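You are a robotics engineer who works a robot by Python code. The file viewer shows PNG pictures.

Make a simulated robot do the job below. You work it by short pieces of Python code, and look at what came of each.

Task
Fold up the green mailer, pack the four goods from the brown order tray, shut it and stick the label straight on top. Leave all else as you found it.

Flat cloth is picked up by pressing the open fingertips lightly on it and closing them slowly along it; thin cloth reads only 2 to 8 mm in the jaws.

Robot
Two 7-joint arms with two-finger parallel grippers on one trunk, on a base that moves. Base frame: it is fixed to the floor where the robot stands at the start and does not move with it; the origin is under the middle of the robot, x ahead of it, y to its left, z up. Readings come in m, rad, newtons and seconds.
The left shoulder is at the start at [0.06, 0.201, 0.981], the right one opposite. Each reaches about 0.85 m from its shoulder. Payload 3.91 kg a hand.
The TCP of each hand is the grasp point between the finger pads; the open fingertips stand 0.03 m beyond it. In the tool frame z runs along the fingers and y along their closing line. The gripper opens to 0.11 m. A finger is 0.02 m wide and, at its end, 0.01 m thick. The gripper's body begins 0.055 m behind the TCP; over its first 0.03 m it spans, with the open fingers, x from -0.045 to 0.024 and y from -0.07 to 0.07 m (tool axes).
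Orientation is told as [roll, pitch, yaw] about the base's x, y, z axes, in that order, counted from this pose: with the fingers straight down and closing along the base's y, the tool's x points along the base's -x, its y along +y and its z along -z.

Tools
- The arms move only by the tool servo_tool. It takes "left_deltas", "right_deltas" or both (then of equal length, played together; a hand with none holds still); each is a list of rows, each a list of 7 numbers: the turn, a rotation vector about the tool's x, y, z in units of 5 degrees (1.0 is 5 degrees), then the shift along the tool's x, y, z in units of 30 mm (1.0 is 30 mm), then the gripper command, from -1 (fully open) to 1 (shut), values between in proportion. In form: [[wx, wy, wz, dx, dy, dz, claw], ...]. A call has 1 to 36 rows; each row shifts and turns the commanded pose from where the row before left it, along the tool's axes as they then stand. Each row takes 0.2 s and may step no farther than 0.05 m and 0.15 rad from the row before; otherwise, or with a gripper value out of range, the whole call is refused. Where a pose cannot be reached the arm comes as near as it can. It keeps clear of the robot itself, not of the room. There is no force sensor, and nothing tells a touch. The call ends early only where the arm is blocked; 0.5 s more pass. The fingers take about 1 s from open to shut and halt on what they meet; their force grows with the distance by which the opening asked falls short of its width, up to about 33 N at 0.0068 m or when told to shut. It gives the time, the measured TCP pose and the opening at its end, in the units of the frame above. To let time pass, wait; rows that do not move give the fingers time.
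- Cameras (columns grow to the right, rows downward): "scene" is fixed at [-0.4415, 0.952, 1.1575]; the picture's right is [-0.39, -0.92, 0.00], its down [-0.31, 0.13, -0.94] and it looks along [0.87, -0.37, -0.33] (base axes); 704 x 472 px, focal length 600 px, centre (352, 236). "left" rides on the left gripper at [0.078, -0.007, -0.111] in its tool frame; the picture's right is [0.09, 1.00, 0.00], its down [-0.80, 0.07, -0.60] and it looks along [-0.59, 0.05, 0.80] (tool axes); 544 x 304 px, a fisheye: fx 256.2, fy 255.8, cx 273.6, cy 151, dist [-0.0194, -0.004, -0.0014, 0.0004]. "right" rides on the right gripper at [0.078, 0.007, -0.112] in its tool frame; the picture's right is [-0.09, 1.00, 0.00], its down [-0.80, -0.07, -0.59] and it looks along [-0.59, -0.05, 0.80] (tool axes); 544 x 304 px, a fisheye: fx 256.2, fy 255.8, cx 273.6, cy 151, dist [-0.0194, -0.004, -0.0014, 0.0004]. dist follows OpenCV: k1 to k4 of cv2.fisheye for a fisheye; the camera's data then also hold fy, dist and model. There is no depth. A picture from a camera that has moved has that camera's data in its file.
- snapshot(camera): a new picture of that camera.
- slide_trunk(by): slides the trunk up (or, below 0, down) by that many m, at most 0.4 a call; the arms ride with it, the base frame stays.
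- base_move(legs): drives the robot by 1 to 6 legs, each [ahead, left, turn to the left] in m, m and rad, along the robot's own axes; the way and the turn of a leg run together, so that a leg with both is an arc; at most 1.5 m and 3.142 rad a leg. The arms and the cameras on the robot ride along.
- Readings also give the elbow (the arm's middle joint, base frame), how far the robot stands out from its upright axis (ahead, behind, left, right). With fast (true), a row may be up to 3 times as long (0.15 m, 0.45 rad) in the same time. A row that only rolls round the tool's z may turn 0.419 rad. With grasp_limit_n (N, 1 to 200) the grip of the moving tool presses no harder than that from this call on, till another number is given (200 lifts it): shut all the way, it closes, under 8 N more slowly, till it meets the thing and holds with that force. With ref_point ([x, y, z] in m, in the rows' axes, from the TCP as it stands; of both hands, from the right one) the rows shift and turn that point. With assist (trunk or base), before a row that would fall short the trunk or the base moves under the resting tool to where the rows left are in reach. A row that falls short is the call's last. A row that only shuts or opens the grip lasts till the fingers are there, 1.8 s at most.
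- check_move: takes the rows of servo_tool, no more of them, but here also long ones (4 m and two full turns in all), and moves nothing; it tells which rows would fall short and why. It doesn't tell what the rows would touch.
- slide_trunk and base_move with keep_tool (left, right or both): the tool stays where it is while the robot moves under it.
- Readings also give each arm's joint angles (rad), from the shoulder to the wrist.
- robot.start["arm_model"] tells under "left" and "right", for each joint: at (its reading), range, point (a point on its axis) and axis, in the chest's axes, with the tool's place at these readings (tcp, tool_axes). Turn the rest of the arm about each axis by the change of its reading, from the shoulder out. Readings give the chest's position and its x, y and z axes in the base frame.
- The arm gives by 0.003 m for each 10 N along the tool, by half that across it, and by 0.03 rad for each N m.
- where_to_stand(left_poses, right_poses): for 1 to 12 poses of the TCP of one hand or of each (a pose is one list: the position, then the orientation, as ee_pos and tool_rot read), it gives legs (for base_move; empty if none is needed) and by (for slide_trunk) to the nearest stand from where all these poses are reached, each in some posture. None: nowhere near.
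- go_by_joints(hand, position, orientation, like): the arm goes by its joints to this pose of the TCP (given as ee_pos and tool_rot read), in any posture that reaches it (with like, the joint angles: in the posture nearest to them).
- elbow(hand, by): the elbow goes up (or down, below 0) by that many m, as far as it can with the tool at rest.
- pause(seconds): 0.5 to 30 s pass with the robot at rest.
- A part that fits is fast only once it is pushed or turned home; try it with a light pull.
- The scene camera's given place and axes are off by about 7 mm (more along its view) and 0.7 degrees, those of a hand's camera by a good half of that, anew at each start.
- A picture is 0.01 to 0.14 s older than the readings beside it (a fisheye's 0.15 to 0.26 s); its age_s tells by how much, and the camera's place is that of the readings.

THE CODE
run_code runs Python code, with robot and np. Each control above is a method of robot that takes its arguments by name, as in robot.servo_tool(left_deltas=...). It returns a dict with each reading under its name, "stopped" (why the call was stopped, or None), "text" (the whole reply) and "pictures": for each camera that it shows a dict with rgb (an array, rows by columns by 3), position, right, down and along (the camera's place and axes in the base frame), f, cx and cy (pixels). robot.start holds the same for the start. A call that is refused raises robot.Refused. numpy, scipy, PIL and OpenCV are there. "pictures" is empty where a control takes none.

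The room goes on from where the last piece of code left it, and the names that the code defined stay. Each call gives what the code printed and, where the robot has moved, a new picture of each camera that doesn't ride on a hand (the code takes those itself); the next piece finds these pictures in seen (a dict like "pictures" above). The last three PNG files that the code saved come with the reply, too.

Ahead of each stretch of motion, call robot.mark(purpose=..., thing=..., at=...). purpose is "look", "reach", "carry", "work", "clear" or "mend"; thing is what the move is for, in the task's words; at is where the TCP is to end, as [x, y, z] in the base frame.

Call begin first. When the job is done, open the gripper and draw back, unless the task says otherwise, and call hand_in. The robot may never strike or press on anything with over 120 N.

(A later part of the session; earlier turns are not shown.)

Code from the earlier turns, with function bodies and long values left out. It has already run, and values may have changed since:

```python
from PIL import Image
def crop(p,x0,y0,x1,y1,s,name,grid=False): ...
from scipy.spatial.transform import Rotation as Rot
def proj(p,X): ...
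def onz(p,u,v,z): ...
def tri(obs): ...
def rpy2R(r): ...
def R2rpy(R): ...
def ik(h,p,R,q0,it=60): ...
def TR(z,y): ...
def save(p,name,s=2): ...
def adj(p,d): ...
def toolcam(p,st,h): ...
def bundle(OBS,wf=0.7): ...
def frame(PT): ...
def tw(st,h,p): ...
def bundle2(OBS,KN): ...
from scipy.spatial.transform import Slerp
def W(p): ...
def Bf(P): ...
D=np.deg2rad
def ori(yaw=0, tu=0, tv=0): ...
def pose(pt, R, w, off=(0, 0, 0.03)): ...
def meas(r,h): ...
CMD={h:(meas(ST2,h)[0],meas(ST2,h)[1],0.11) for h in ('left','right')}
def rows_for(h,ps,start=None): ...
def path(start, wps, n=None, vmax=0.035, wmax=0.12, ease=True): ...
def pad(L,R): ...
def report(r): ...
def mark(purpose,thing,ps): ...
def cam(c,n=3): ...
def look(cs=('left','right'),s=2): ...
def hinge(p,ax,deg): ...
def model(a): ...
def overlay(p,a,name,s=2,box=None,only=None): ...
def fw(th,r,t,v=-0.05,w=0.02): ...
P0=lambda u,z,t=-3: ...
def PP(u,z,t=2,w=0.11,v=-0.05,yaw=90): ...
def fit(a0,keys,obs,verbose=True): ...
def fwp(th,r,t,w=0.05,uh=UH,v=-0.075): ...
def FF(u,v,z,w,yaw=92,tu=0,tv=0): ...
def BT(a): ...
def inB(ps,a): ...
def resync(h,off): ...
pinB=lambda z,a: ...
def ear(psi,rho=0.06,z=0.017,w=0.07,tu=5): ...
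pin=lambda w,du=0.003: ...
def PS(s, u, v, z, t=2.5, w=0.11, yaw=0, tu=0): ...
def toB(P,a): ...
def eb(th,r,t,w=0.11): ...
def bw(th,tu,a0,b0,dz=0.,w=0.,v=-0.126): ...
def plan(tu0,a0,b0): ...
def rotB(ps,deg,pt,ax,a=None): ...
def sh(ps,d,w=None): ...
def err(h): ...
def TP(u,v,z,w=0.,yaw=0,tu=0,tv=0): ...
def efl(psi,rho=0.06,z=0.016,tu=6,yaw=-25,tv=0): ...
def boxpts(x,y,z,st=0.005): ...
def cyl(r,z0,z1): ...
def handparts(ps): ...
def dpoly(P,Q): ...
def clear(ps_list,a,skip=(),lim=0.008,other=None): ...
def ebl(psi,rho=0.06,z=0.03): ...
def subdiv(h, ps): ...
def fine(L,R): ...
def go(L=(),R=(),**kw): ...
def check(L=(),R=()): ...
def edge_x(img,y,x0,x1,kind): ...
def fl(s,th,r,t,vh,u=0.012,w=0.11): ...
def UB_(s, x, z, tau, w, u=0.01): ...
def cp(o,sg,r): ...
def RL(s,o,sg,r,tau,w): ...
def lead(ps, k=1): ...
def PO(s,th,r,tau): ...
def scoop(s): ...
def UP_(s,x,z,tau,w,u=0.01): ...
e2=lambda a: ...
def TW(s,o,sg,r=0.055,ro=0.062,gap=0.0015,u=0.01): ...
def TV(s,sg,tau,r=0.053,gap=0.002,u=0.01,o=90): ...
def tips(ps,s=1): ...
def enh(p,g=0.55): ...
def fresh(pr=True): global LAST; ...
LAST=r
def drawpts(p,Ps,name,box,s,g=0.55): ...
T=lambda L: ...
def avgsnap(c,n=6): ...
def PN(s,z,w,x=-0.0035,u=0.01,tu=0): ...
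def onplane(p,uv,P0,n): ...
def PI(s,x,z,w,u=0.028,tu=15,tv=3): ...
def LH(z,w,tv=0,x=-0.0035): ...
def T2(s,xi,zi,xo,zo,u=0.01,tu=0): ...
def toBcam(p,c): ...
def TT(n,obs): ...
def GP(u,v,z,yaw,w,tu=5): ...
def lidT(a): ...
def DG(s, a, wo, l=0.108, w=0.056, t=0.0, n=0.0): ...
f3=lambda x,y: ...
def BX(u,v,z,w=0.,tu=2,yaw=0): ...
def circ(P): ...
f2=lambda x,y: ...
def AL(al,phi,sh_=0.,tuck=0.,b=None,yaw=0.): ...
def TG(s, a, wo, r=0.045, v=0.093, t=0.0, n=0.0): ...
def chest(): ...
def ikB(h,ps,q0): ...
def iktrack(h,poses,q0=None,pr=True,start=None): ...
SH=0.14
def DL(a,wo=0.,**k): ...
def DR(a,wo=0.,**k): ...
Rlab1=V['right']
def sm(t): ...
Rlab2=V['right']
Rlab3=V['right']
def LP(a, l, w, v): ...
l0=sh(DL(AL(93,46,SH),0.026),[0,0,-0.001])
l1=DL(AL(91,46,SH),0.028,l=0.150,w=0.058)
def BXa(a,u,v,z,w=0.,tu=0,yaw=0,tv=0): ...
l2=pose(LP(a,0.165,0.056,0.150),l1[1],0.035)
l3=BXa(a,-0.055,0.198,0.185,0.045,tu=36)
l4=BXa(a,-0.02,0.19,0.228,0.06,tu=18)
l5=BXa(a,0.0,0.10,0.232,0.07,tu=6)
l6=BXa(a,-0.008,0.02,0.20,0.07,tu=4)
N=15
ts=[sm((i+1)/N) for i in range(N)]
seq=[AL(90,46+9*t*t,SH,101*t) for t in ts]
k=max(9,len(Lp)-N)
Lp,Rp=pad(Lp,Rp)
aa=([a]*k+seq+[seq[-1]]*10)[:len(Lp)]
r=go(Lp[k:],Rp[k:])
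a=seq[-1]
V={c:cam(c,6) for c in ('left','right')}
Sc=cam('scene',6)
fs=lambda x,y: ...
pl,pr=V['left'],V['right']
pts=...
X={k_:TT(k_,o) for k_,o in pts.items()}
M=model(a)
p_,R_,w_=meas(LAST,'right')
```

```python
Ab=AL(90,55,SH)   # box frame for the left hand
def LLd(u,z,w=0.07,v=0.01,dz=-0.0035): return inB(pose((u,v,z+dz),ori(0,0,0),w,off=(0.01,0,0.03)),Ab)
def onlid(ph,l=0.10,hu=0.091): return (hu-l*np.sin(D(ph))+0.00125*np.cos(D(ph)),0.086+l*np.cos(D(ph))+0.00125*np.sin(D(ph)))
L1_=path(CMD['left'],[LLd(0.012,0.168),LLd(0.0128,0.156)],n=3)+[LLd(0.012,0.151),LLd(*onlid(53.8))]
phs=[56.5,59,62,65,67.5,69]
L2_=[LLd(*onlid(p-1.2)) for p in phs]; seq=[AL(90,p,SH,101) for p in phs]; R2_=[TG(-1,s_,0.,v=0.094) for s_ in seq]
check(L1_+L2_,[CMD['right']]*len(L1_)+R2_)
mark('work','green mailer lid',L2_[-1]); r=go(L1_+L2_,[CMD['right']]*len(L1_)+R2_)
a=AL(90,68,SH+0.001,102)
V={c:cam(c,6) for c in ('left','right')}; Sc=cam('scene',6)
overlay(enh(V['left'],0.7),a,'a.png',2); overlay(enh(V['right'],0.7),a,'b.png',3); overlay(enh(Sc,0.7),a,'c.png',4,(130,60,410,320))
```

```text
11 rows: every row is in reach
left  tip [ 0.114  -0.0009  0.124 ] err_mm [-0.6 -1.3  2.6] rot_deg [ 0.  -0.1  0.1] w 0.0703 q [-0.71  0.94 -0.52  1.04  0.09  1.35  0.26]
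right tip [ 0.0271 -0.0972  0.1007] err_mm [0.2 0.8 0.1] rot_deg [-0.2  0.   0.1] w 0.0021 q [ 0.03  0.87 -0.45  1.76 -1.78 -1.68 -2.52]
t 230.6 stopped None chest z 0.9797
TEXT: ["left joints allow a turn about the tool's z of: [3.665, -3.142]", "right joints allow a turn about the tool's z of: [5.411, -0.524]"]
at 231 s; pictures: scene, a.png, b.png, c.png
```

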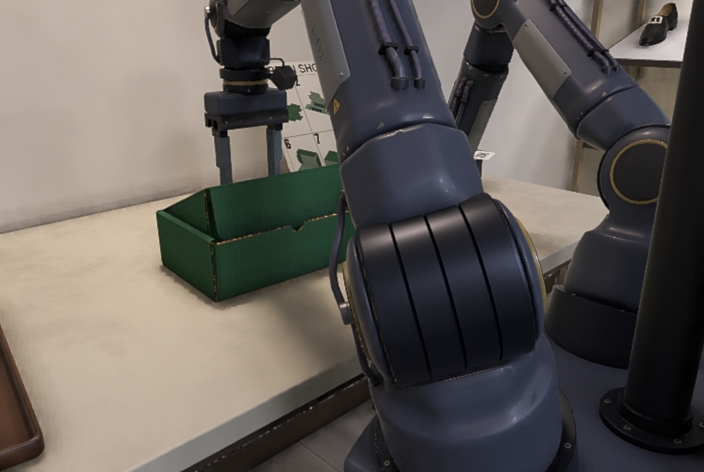

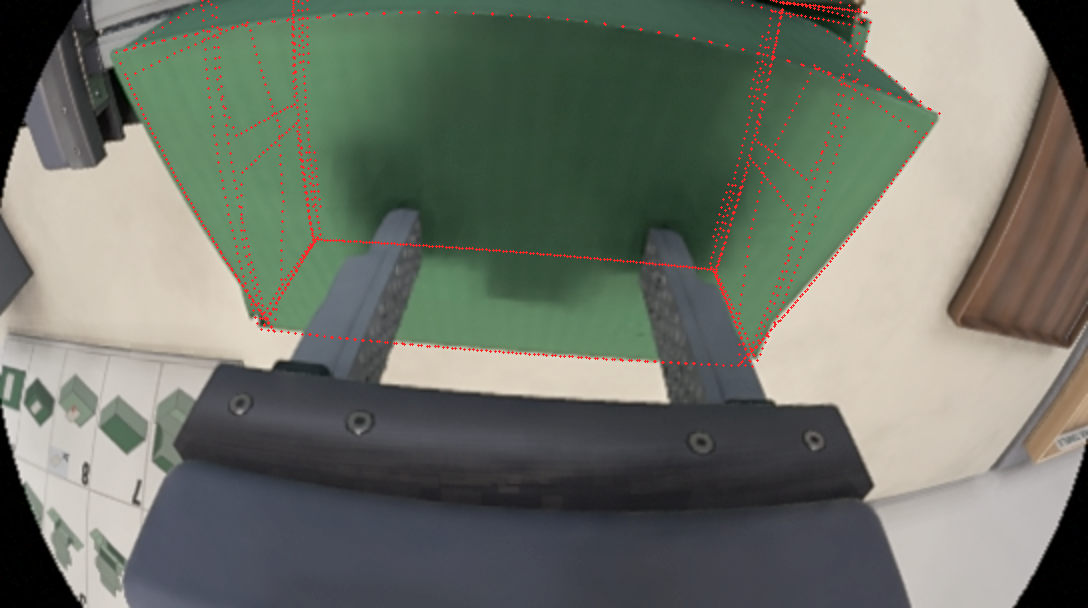

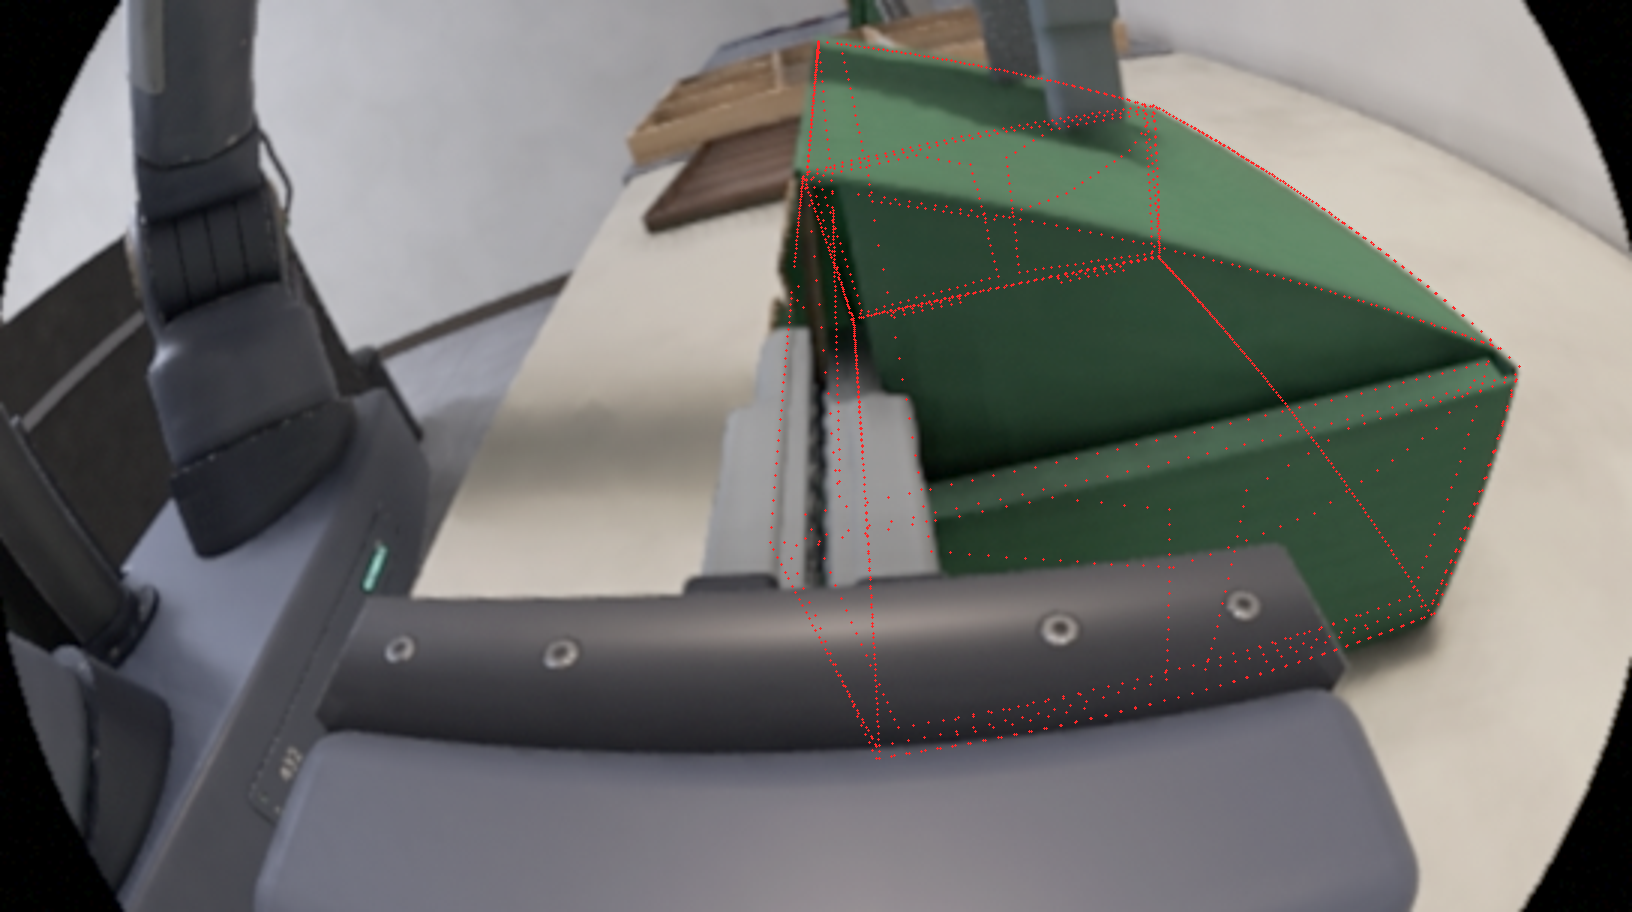

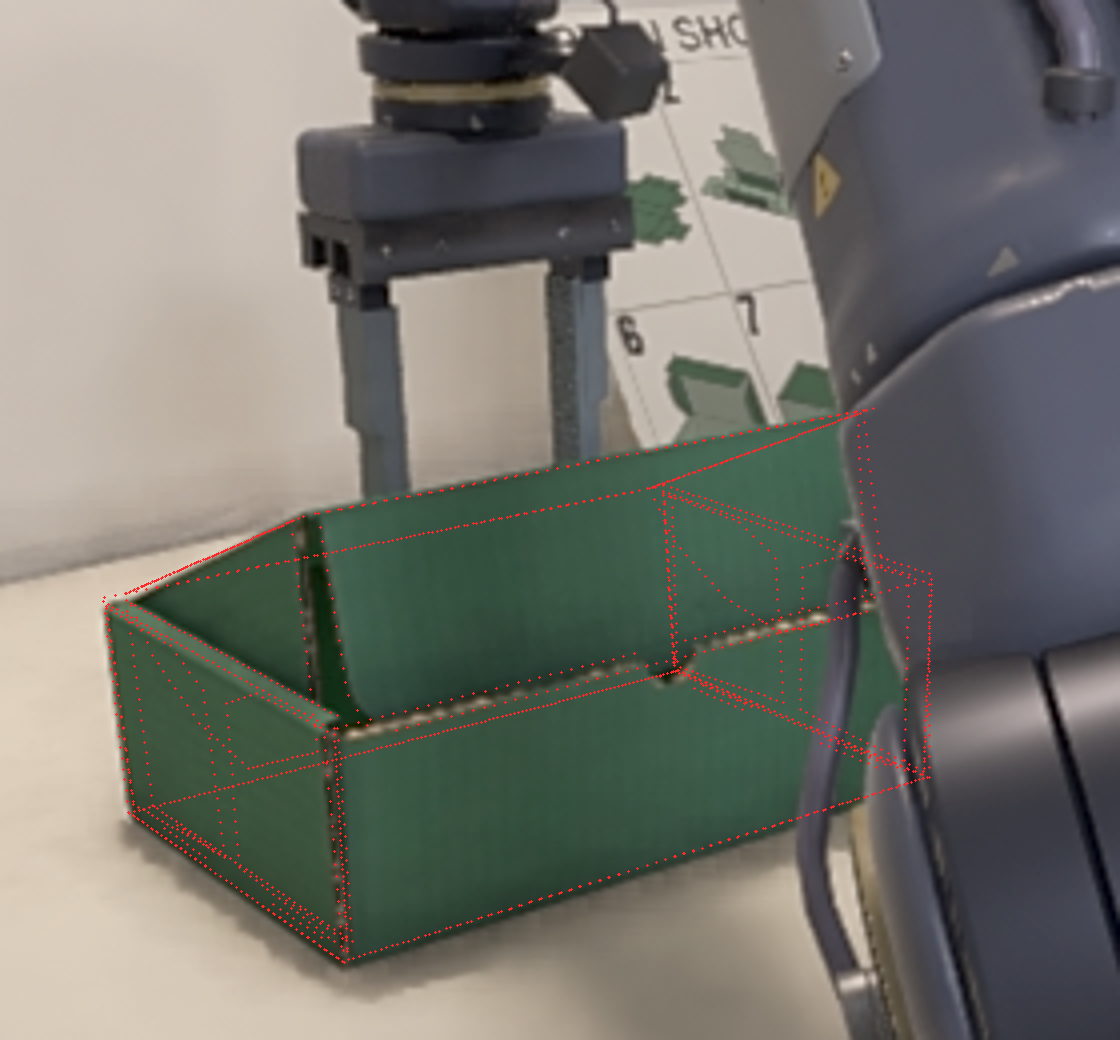

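```python
a9=AL(90,69,SH,101); a8=AL(90,69,SH,96)
Rp=[sh(TG(-1,a8,0.016,v=0.094,n=-0.003),[0,0,0.001]),sh(TG(-1,a8,0.016,v=0.102,n=-0.003),[0,0,0.001]),sh(TG(-1,a8,0.016,v=0.122,n=-0.003),[0,0,0.002]),sh(TG(-1,a8,0.018,v=0.150,n=-0.003),[0,0,0.006]),sh(TG(-1,a8,0.022,v=0.175,n=-0.003),[0,0,0.012])]
Lp=[LLd(*onlid(68.5))]*5
mark('clear','green mailer tuck flap',Rp[-1]); r=go(Lp,[Rp[0]]+Rp,quiet=True); print(err('left'),err('right'),r['right_width'])
Sc=cam('scene',4); overlay(enh(Sc,0.7),a,'b.png',4,(130,120,410,320))
Lp=[LLd(*onlid(p),dz=dz) for p,dz in [(71,-0.004),(75,-0.0045),(80,-0.005),(85,-0.005),(89,-0.005),(91.5,-0.005),(92,-0.005)]]
mark('work','green mailer lid',Lp[-1]); r=go(Lp)
a=AL(90,90,SH+0.001,90)
V={c:cam(c,6) for c in ('left','right')}; Sc=cam('scene',6)
overlay(enh(V['left'],0.7),a,'a.png',2); save(enh(V['right'],0.7),'right.png',2); crop(enh(Sc,0.7),130,120,410,320,4,'c.png')
```

```text
[ 0.3203 -1.5751  2.6869] [ 0.7334  0.1697 -1.1247] 0.0217
left  tip [ 0.1052 -0.0002  0.084 ] err_mm [-1.5 -1.1  5.2] rot_deg [-0.  -0.1  0.1] w 0.07 q [-0.71  0.96 -0.51  1.16  0.09  1.22  0.26]
right tip [ 0.0155 -0.1784  0.1135] err_mm [ 0.9 -0.1 -0.9] rot_deg [ 0.1 -0.5  0.2] w 0.0217 q [ 0.22  0.8  -0.42  1.68 -1.94 -1.78 -2.39]
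t 234.1 stopped None chest z 0.9819
TEXT: ["left joints allow a turn about the tool's z of: [3.665, -3.142]"]
at 234 s; pictures: scene, a.png, right.png, c.png
```

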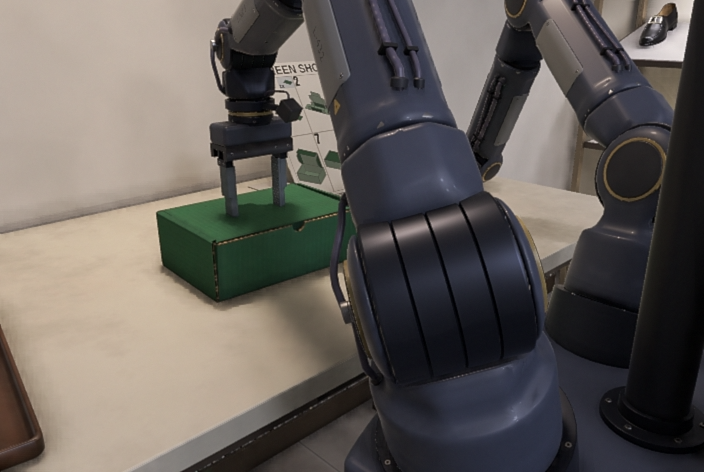

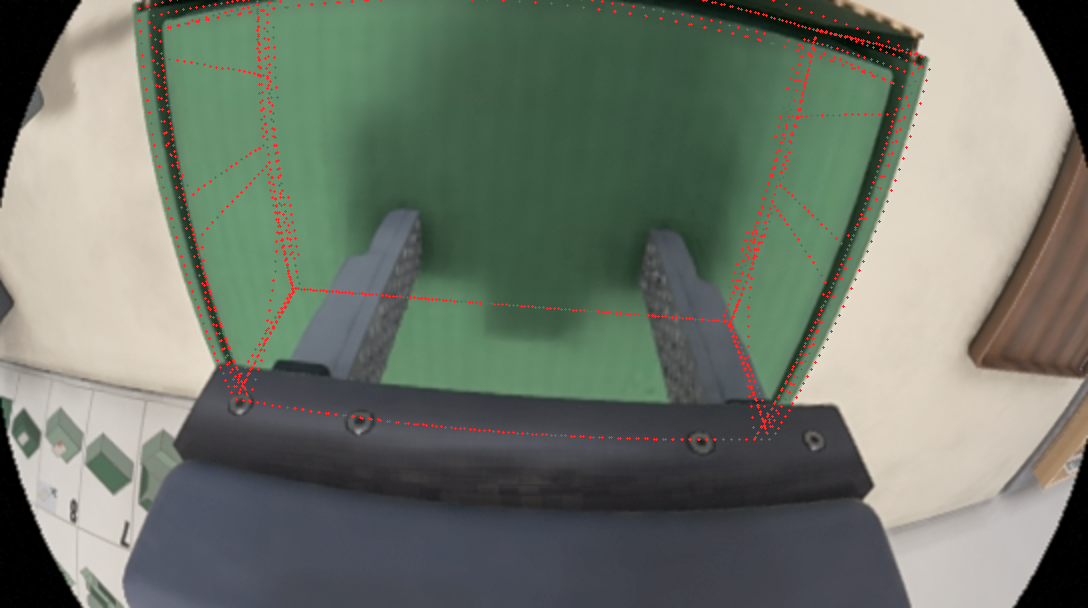

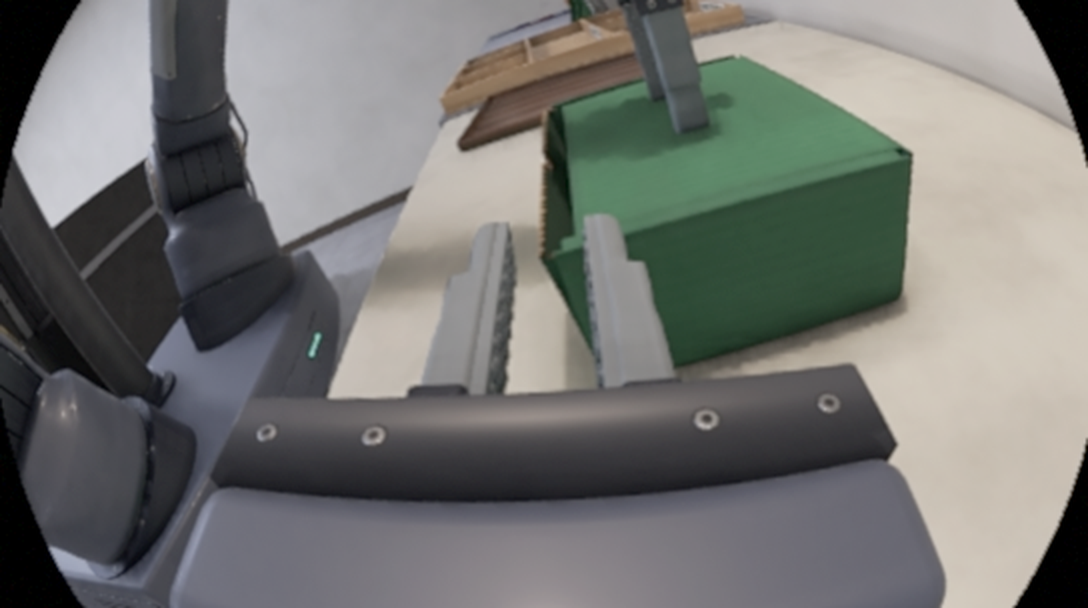

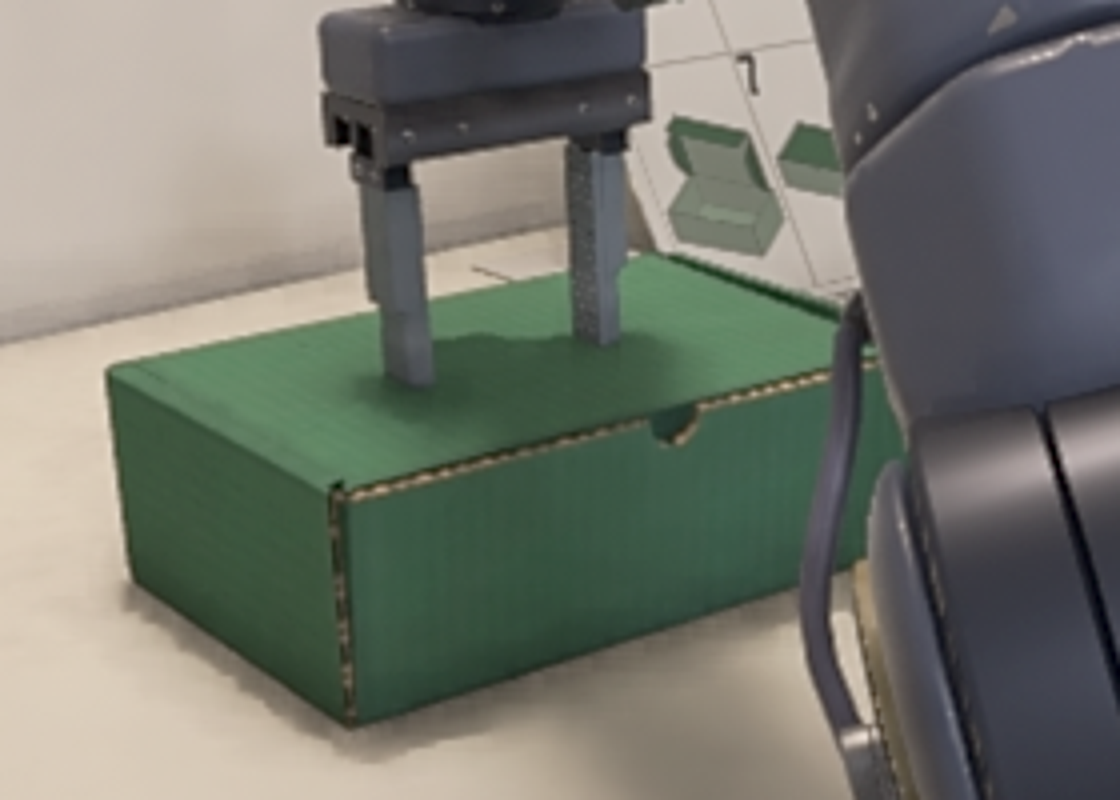

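```python
crop(enh(Rlab1,0.85),50,160,140,245,11,'a.png',10)
crop(enh(Rlab2,0.85),35,120,125,200,11,'b.png',10)
crop(enh(Rlab3,0.85),10,105,100,175,11,'c.png',10)
print(Rlab1['position'],Rlab2['position'],Rlab3['position'])
```

```text
[-0.0765 -0.099   0.342 ] [-0.1032 -0.0899  0.2641] [-0.0892 -0.0869  0.149 ]
at 234 s; pictures: a.png, b.png, c.png
```

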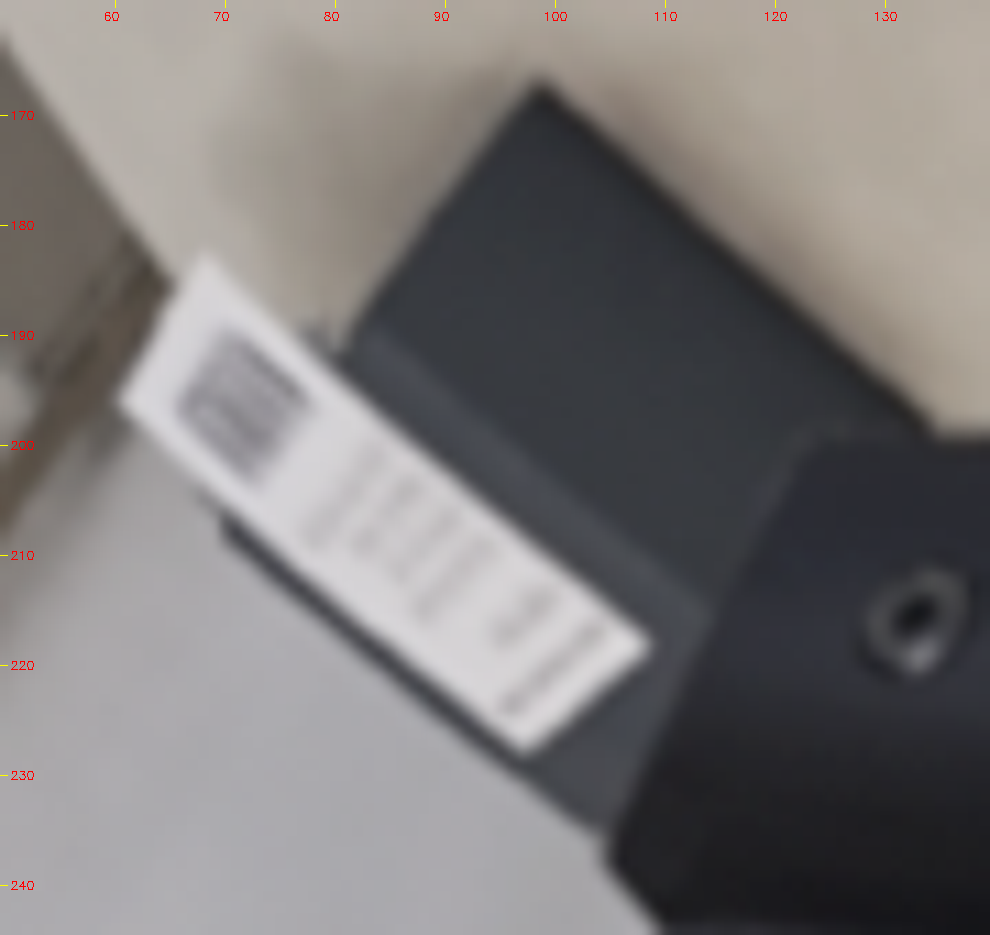

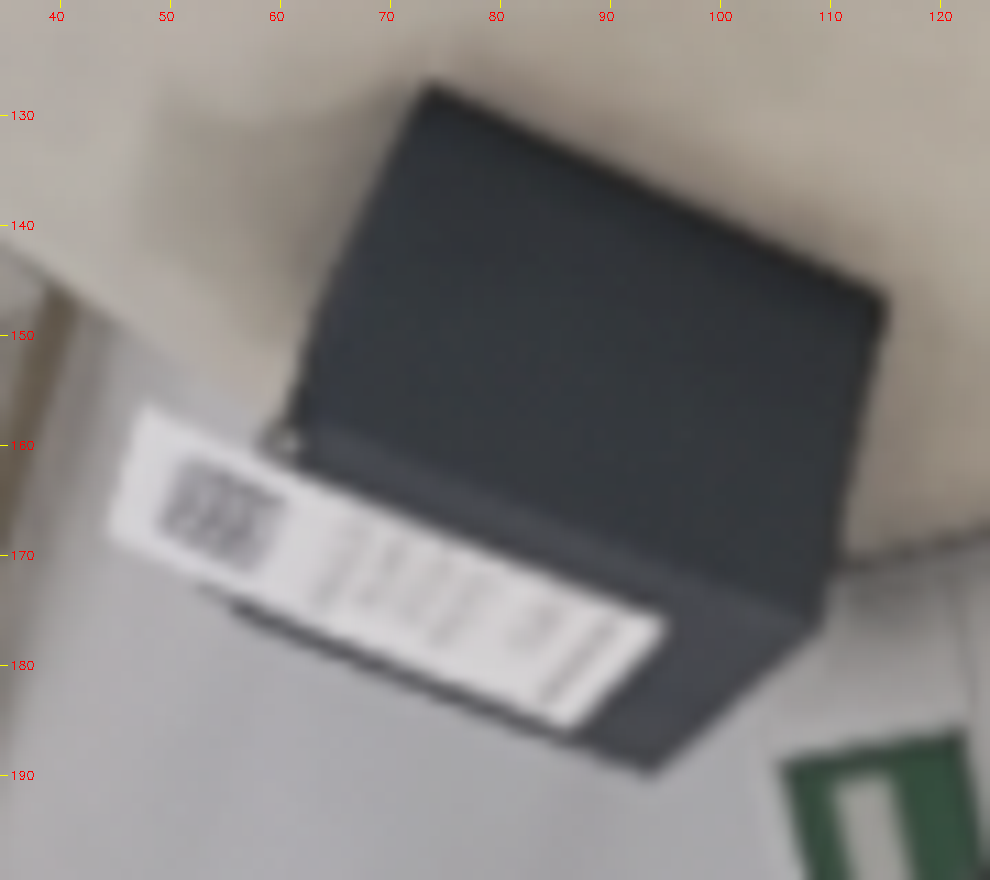

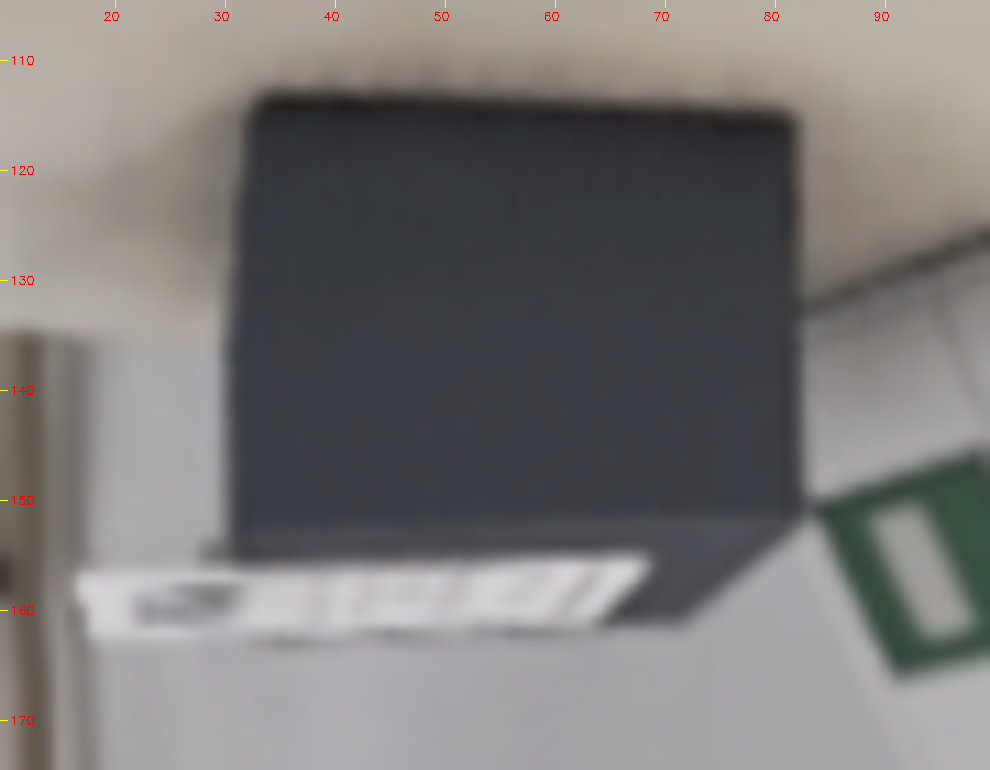

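```python
LC=[TT('label near-left',[(Rlab1,68.3,182.7),(Rlab2,47.7,156),(Rlab3,16.5,156.6),(Sc,489.5,159.4)]),
TT('label near-right',[(Rlab1,60.2,196),(Rlab2,44.3,168.2),(Rlab3,18,162.6),(Sc,496,152.5)]),
TT('label far-right',[(Rlab1,97.2,228.5),(Rlab2,86.5,186),(Rlab3,64,161.5),(Sc,445,147.3)]),
TT('label far-left',[(Rlab1,109.2,218.2),(Rlab2,95.8,176),(Rlab3,69.3,155),(Sc,434.8,154.5)])]
TT('holder bottom near-left',[(Rlab1,98.5,166.3),(Rlab2,73.5,126.5),(Rlab3,33,113.3)])
TT('holder bottom far-left',[(Rlab2,115.5,146.2),(Rlab3,82,114.7)])
TT('holder top near-left',[(Rlab1,82.5,189),(Rlab2,62,158),(Rlab3,30.5,153),(Sc,470,160)])
TT('holder top far-left',[(Rlab2,109,177),(Rlab3,83,151.5),(Sc,421,156.5)])
TT('holder top far-right',[(Rlab2,93.7,190.5),(Rlab3,72,161.5),(Sc,437,145.8)])
TT('bar end',[(Rlab1,78.5,190),(Rlab2,59.5,159.5),(Rlab3,28.7,154.7),(Sc,474,159.3)])
LC=np.array(LC); ax=(LC[2]+LC[3]-LC[0]-LC[1])/2; wd=(LC[0]+LC[3]-LC[1]-LC[2])/2
print(np.linalg.norm(ax),np.linalg.norm(wd),np.rad2deg(np.arctan2(ax[1],ax[0])),np.rad2deg(np.arctan2(-wd[0],wd[1])),(LC[0]+LC[1])/2)
im=Image.fromarray(enh(Rlab3,0.9)['rgb'][110:215,75:200]).resize((1250,1050),Image.BICUBIC).rotate(180); im.save('a.png')
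```

```text
label near-left [ 0.0775 -0.5693  0.0748] [array([0.5, 0.3]), array([-1.8, -0.3]), array([ 0.7, -0.5]), array([-0.5, -0.2])]
label near-right [ 0.1036 -0.636   0.0768] [array([1.2, 0.3]), array([-1.5, -0.6]), array([ 0.6, -0.3]), array([ 0.3, -0.8])]
label far-right [ 0.2099 -0.5946  0.0791] [array([ 1.3, -0. ]), array([-1.1, -0.1]), array([ 0.7, -0.4]), array([ 0.8, -0.9])]
label far-left [ 0.1829 -0.5234  0.0767] [array([ 1.2, -0.1]), array([-1.6, -0. ]), array([ 1.1, -0.4]), array([ 0.6, -0.5])]
holder bottom near-left [ 0.0998 -0.5336  0.0052] [array([1.2, 0.3]), array([-1.5, -0.1]), array([ 0.3, -0. ])]
holder bottom far-left [ 0.1952 -0.4904  0.0075] [array([-0.8, -0.4]), array([1. , 0.1])]
holder top near-left [ 0.0984 -0.5345  0.0753] [array([ 0.6, -0.3]), array([-1. , -0.4]), array([1.6, 0.6]), array([0.9, 0. ])]
holder top far-left [ 0.1996 -0.4958  0.0742] [array([-1. , -0.7]), array([ 1.1, -0.4]), array([ 0.1, -0.6])]
holder top far-right [ 0.2325 -0.5922  0.0796] [array([-0.8, -0.9]), array([ 1.1, -0.3]), array([ 0.2, -0.8])]
bar end [ 0.0996 -0.5498  0.075 ] [array([ 1.2, -0. ]), array([-1.4, -0.3]), array([1.2, 0.1]), array([ 0.7, -0.4])]
0.11449330290276992 0.07392032547624024 22.422486536902785 21.07473475848471 [ 0.0906 -0.6026  0.0758]
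at 234 s; pictures: a.png
```

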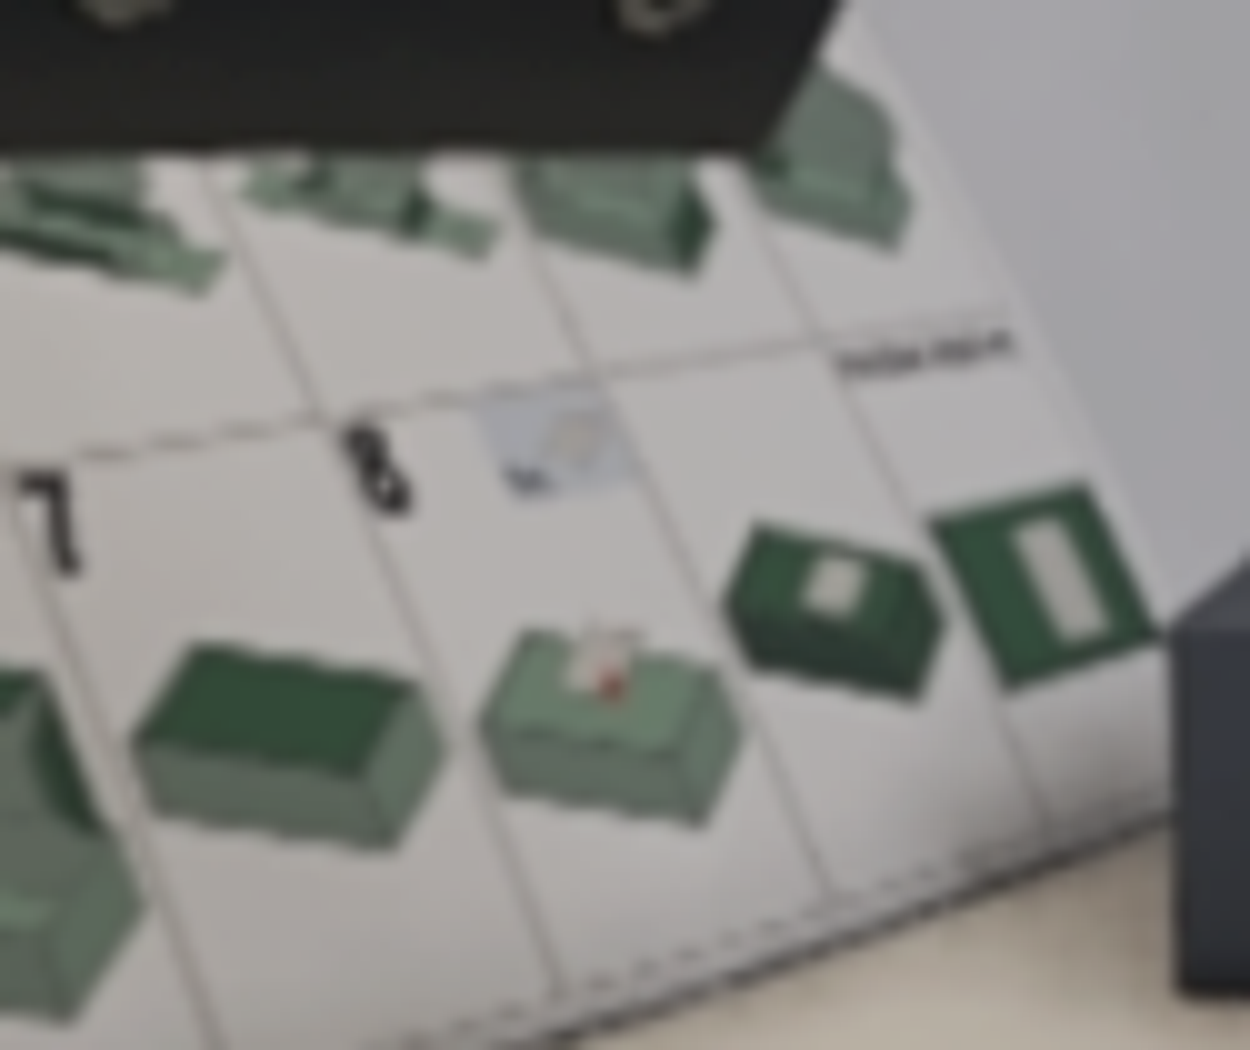

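```python
def HP(pt,yaw,t,w,roll=0.):
    y,t=D(yaw),D(t); z=np.array([np.cos(t)*np.cos(y),np.cos(t)*np.sin(y),-np.sin(t)]); x=np.array([np.sin(y),-np.cos(y),0.])
    R=np.c_[x,np.cross(z,x),z]@Rot.from_euler('z',D(roll)).as_matrix()
    return pose(pt,R,w)
LN=np.array([0.0906,-0.6026,0.0755]); LY=22.; eL=np.array([np.cos(D(LY)),np.sin(D(LY)),0]); eW=np.array([-eL[1],eL[0],0])
def holder_clear(ps):
    out=[]
    for i,p in enumerate(ps):
        H=np.concatenate(list(handparts(p).values())); q=np.c_[(H-LN)@eL,(H-LN)@eW,H[:,2]]
        d=np.linalg.norm(np.maximum(0,np.maximum(np.array([0.027,-0.062,0])-q,q-np.array([0.145,0.062,0.077]))),axis=1).min()
        d2=np.linalg.norm(np.maximum(0,np.maximum(np.array([0.0,-0.038,0.074])-q,q-np.array([0.03,0.038,0.077]))),axis=1).min()
        out.append((i,round(d*1000),round(d2*1000),round(H[:,2].min()*1000)))
    return out
c=CMD['right']
pre=HP(LN-0.035*eL+[0,0,0.004],LY,6,0.035)
sl=Slerp([0,1],Rot.from_matrix([c[1],pre[1]]))
Rp=path(c,[pose((0.005,-0.27,0.135),sl(0.2).as_matrix(),0.025),pose((0.0,-0.43,0.135),sl(0.6).as_matrix(),0.03),pose((0.025,-0.575,0.10),sl(0.93).as_matrix(),0.035),pre],vmax=0.04,wmax=0.125)
print(holder_clear(Rp))
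Lp=path(CMD['left'],[LLd(-0.012,0.10,0.07),LLd(-0.03,0.17,0.11,v=0.0)],n=7)
check(Lp,Rp)
grip=HP(LN+0.02*eL,LY,6,0.)
Abx=AL(90,90,SH+0.001,90); 
def HB2(u,v,z,t,w=0.,yaw=0): return inB(HP((u,v,z),yaw,t,w),Abx)
rest=[grip,HP(LN+0.03*eL+[0,0,0.05],LY,30,0.),HP((0.05,-0.35,0.14),10,20,0.),HB2(-0.035,0,0.125,15),HB2(-0.035,0,0.10,12),HB2(-0.10,0,0.11,12)]
print(robot.check_move(right_deltas=rows_for('right',Rp[1::2]+rest))['text'])
iktrack('right',[pre]+rest);
```

```text
[(0, 77, 91, 55), (1, 80, 84, 56), (2, 93, 86, 55), (3, 106, 99, 51), (4, 115, 111, 46), (5, 115, 119, 41), (6, 114, 118, 40), (7, 111, 116, 40), (8, 110, 109, 42), (9, 115, 105, 46), (10, 95, 104, 46), (11, 78, 79, 46), (12, 72, 59, 45), (13, 75, 50, 42), (14, 78, 51, 39), (15, 71, 44, 34), (16, 63, 39, 29)]
17 rows: every row is in reach
every row is in reach
right [ 0.058 -0.616  0.08 ] [ 0.81  0.93 -0.69  1.16 -1.28 -1.7  -0.72] 0.0
right [ 0.109 -0.595  0.076] [ 0.72  0.97 -0.69  1.13 -1.23 -1.61 -0.69] 0.0
right [ 0.118 -0.591  0.126] [ 0.46  0.81 -0.97  1.1  -1.54 -1.43 -0.38] 0.0
right [ 0.05 -0.35  0.14] [-0.3   0.31 -1.05  2.26 -1.08 -0.93 -1.11] 0.0
right [ 0.071 -0.007  0.125] [-1.35  1.   -0.73  2.13  1.01 -0.76 -1.74] 0.0
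right [ 0.071 -0.007  0.1  ] [-1.31  1.11 -0.68  2.13  0.97 -0.87 -1.61] 0.0
right [ 0.006 -0.002  0.11 ] [-1.48  1.05 -0.63  2.26  1.14 -0.92 -1.65] 0.0
at 234 s; pictures: scene
```

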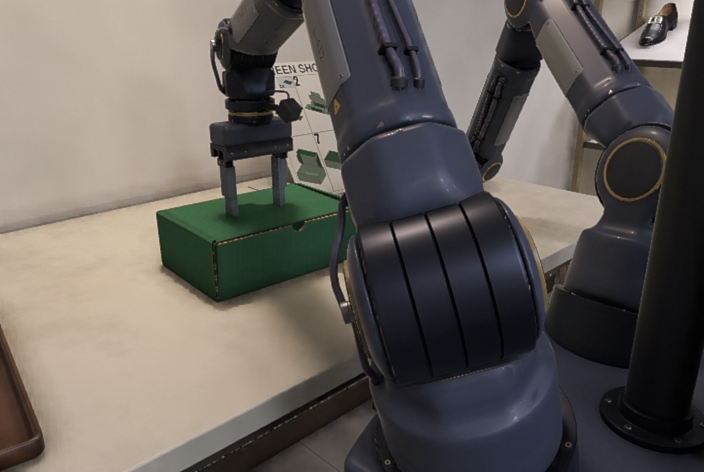

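```python
mark('reach','label',grip); r=go(Lp,Rp)
V={c:cam(c,6) for c in ('left','right')}; Sc=cam('scene',6)
overlay(enh(V['left'],0.8),Abx,'a.png',3,only=['lid','f']); drawpts(V['right'],[LC],'b.png',(0,0,544,304),3,0.8); crop(enh(Sc,0.7),130,120,410,320,4,'c.png')
```

```text
left  tip [ 0.0835 -0.0096  0.1693] err_mm [-1.5 -2.   2.8] rot_deg [0.2 0.1 0. ] w 0.1098 q [-0.79  0.85 -0.53  1.09  0.06  1.42  0.3 ]
right tip [ 0.06   -0.6134  0.0797] err_mm [ 1.8  2.3 -0. ] rot_deg [ 0.1 -0.5  0.2] w 0.0346 q [ 1.01  0.85 -0.28  1.16 -1.56 -1.52 -0.75]
t 238.4 stopped None chest z 0.9805
TEXT: ["left joints allow a turn about the tool's z of: [3.665, -3.142]", "right joints allow a turn about the tool's z of: [3.665, -2.269]"]
at 238 s; pictures: scene, a.png, b.png, c.png
```

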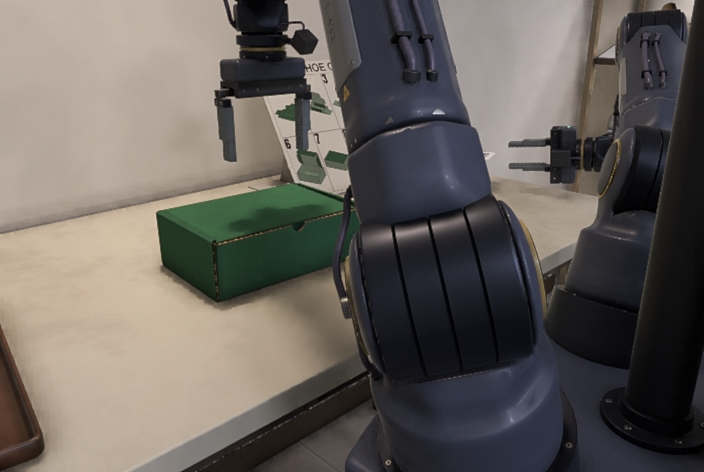

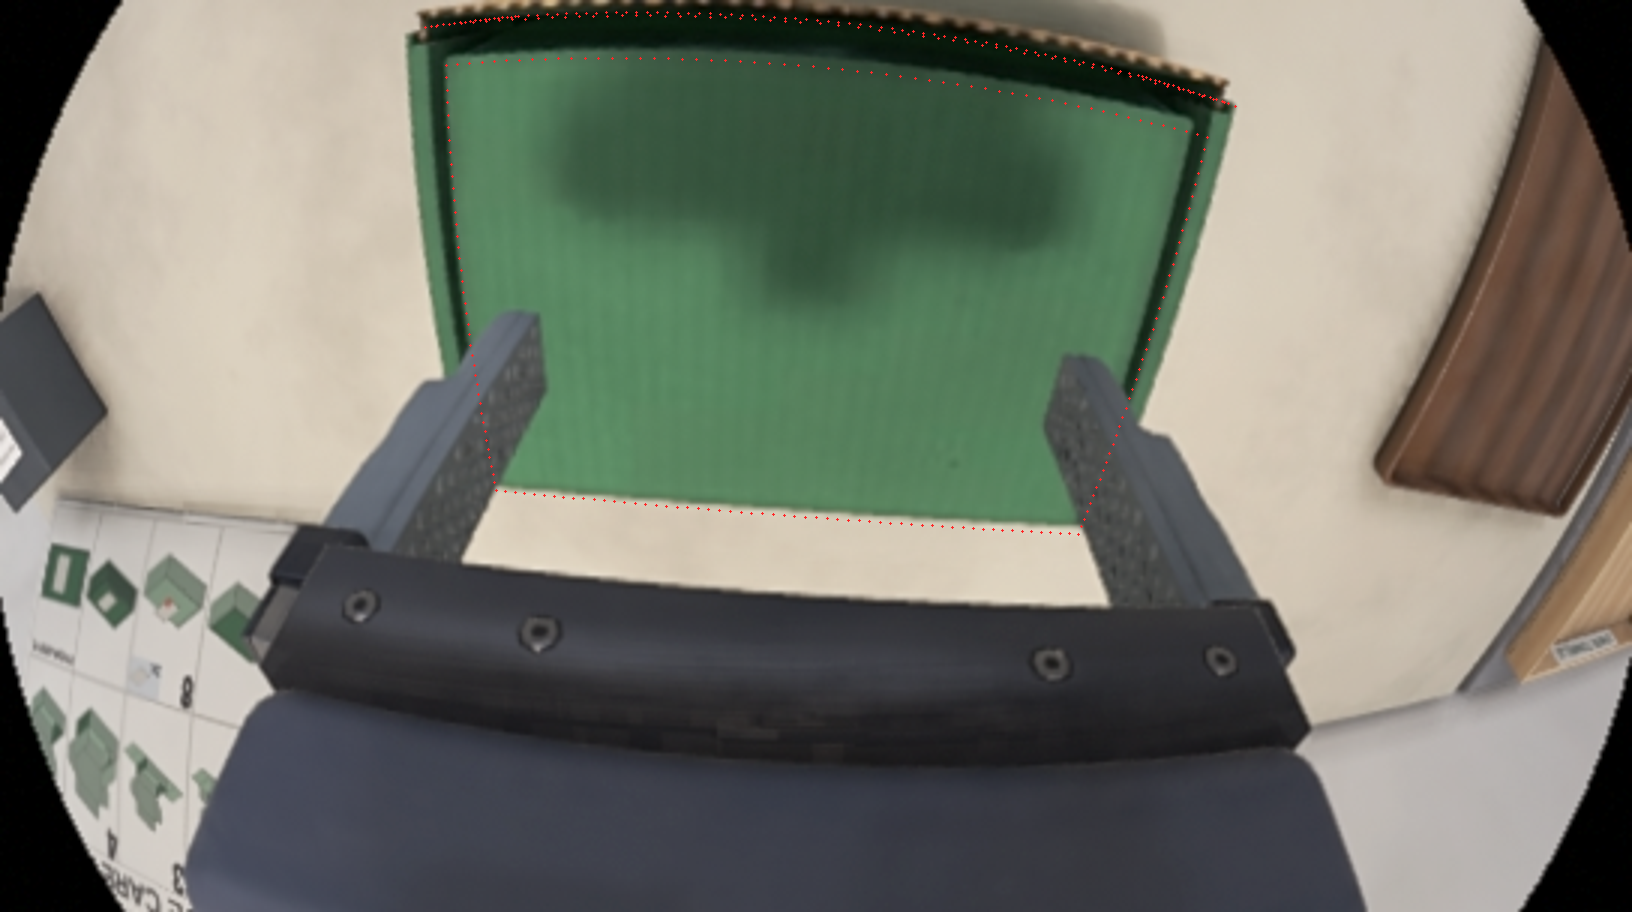

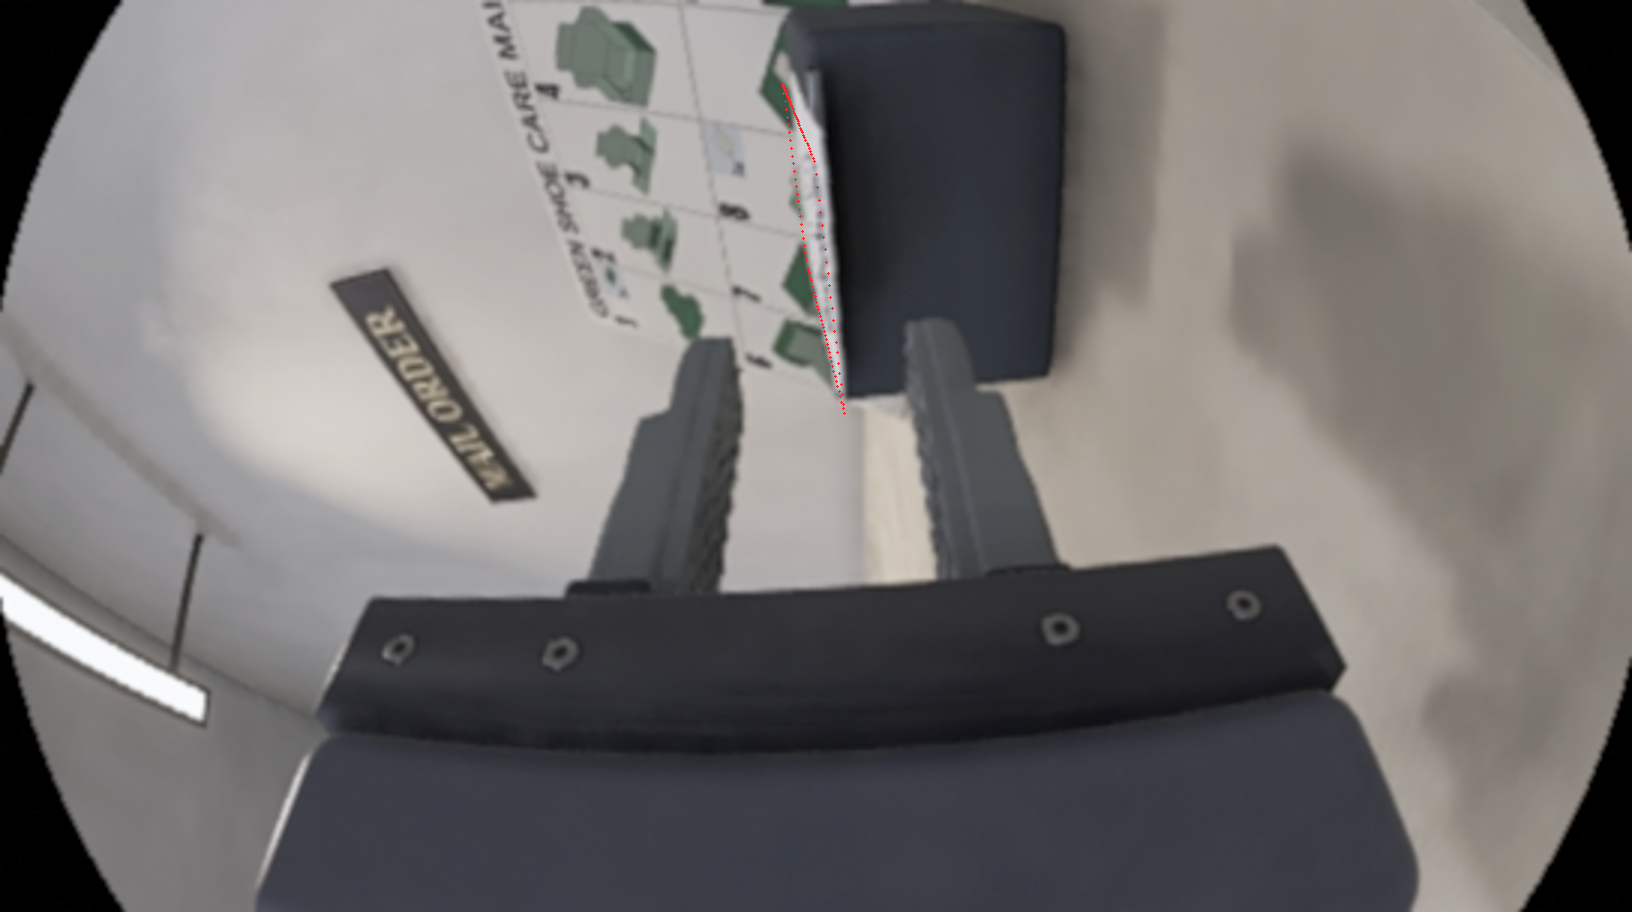

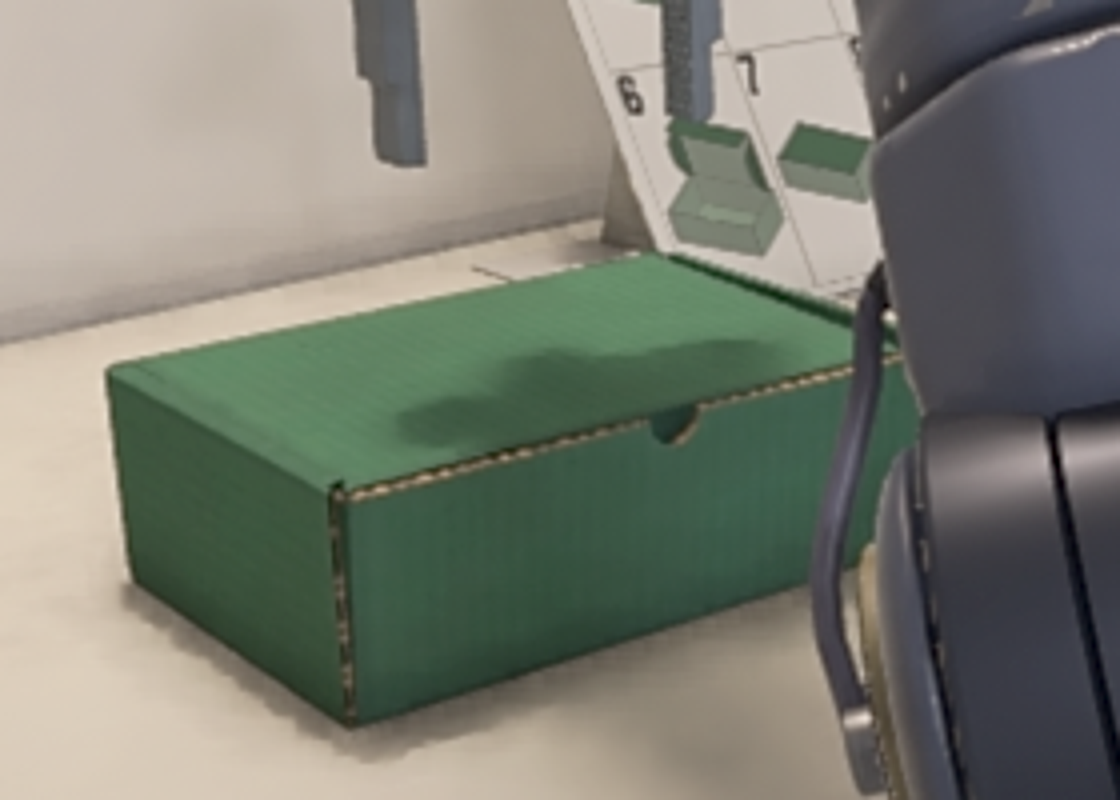

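```python
Rl4=V['right']; Llid=V['left']
crop(enh(Rl4,0.8),240,0,320,140,8,'a.png',10)
crop(enh(Sc,0.85),480,120,560,190,12,'b.png',10)
p_,R_,w_=meas(LAST,'right')
print(proj(Sc,np.array([(0.01,-w_/2,0.03),(-0.01,-w_/2,0.03),(0.01,w_/2,0.03),(-0.01,w_/2,0.03)])@R_.T+p_).round(1))
```

```text
[[508.8 146. ]
 [507.1 147.8]
 [509.  162.1]
 [507.3 164.1]]
at 238 s; pictures: a.png, b.png
```

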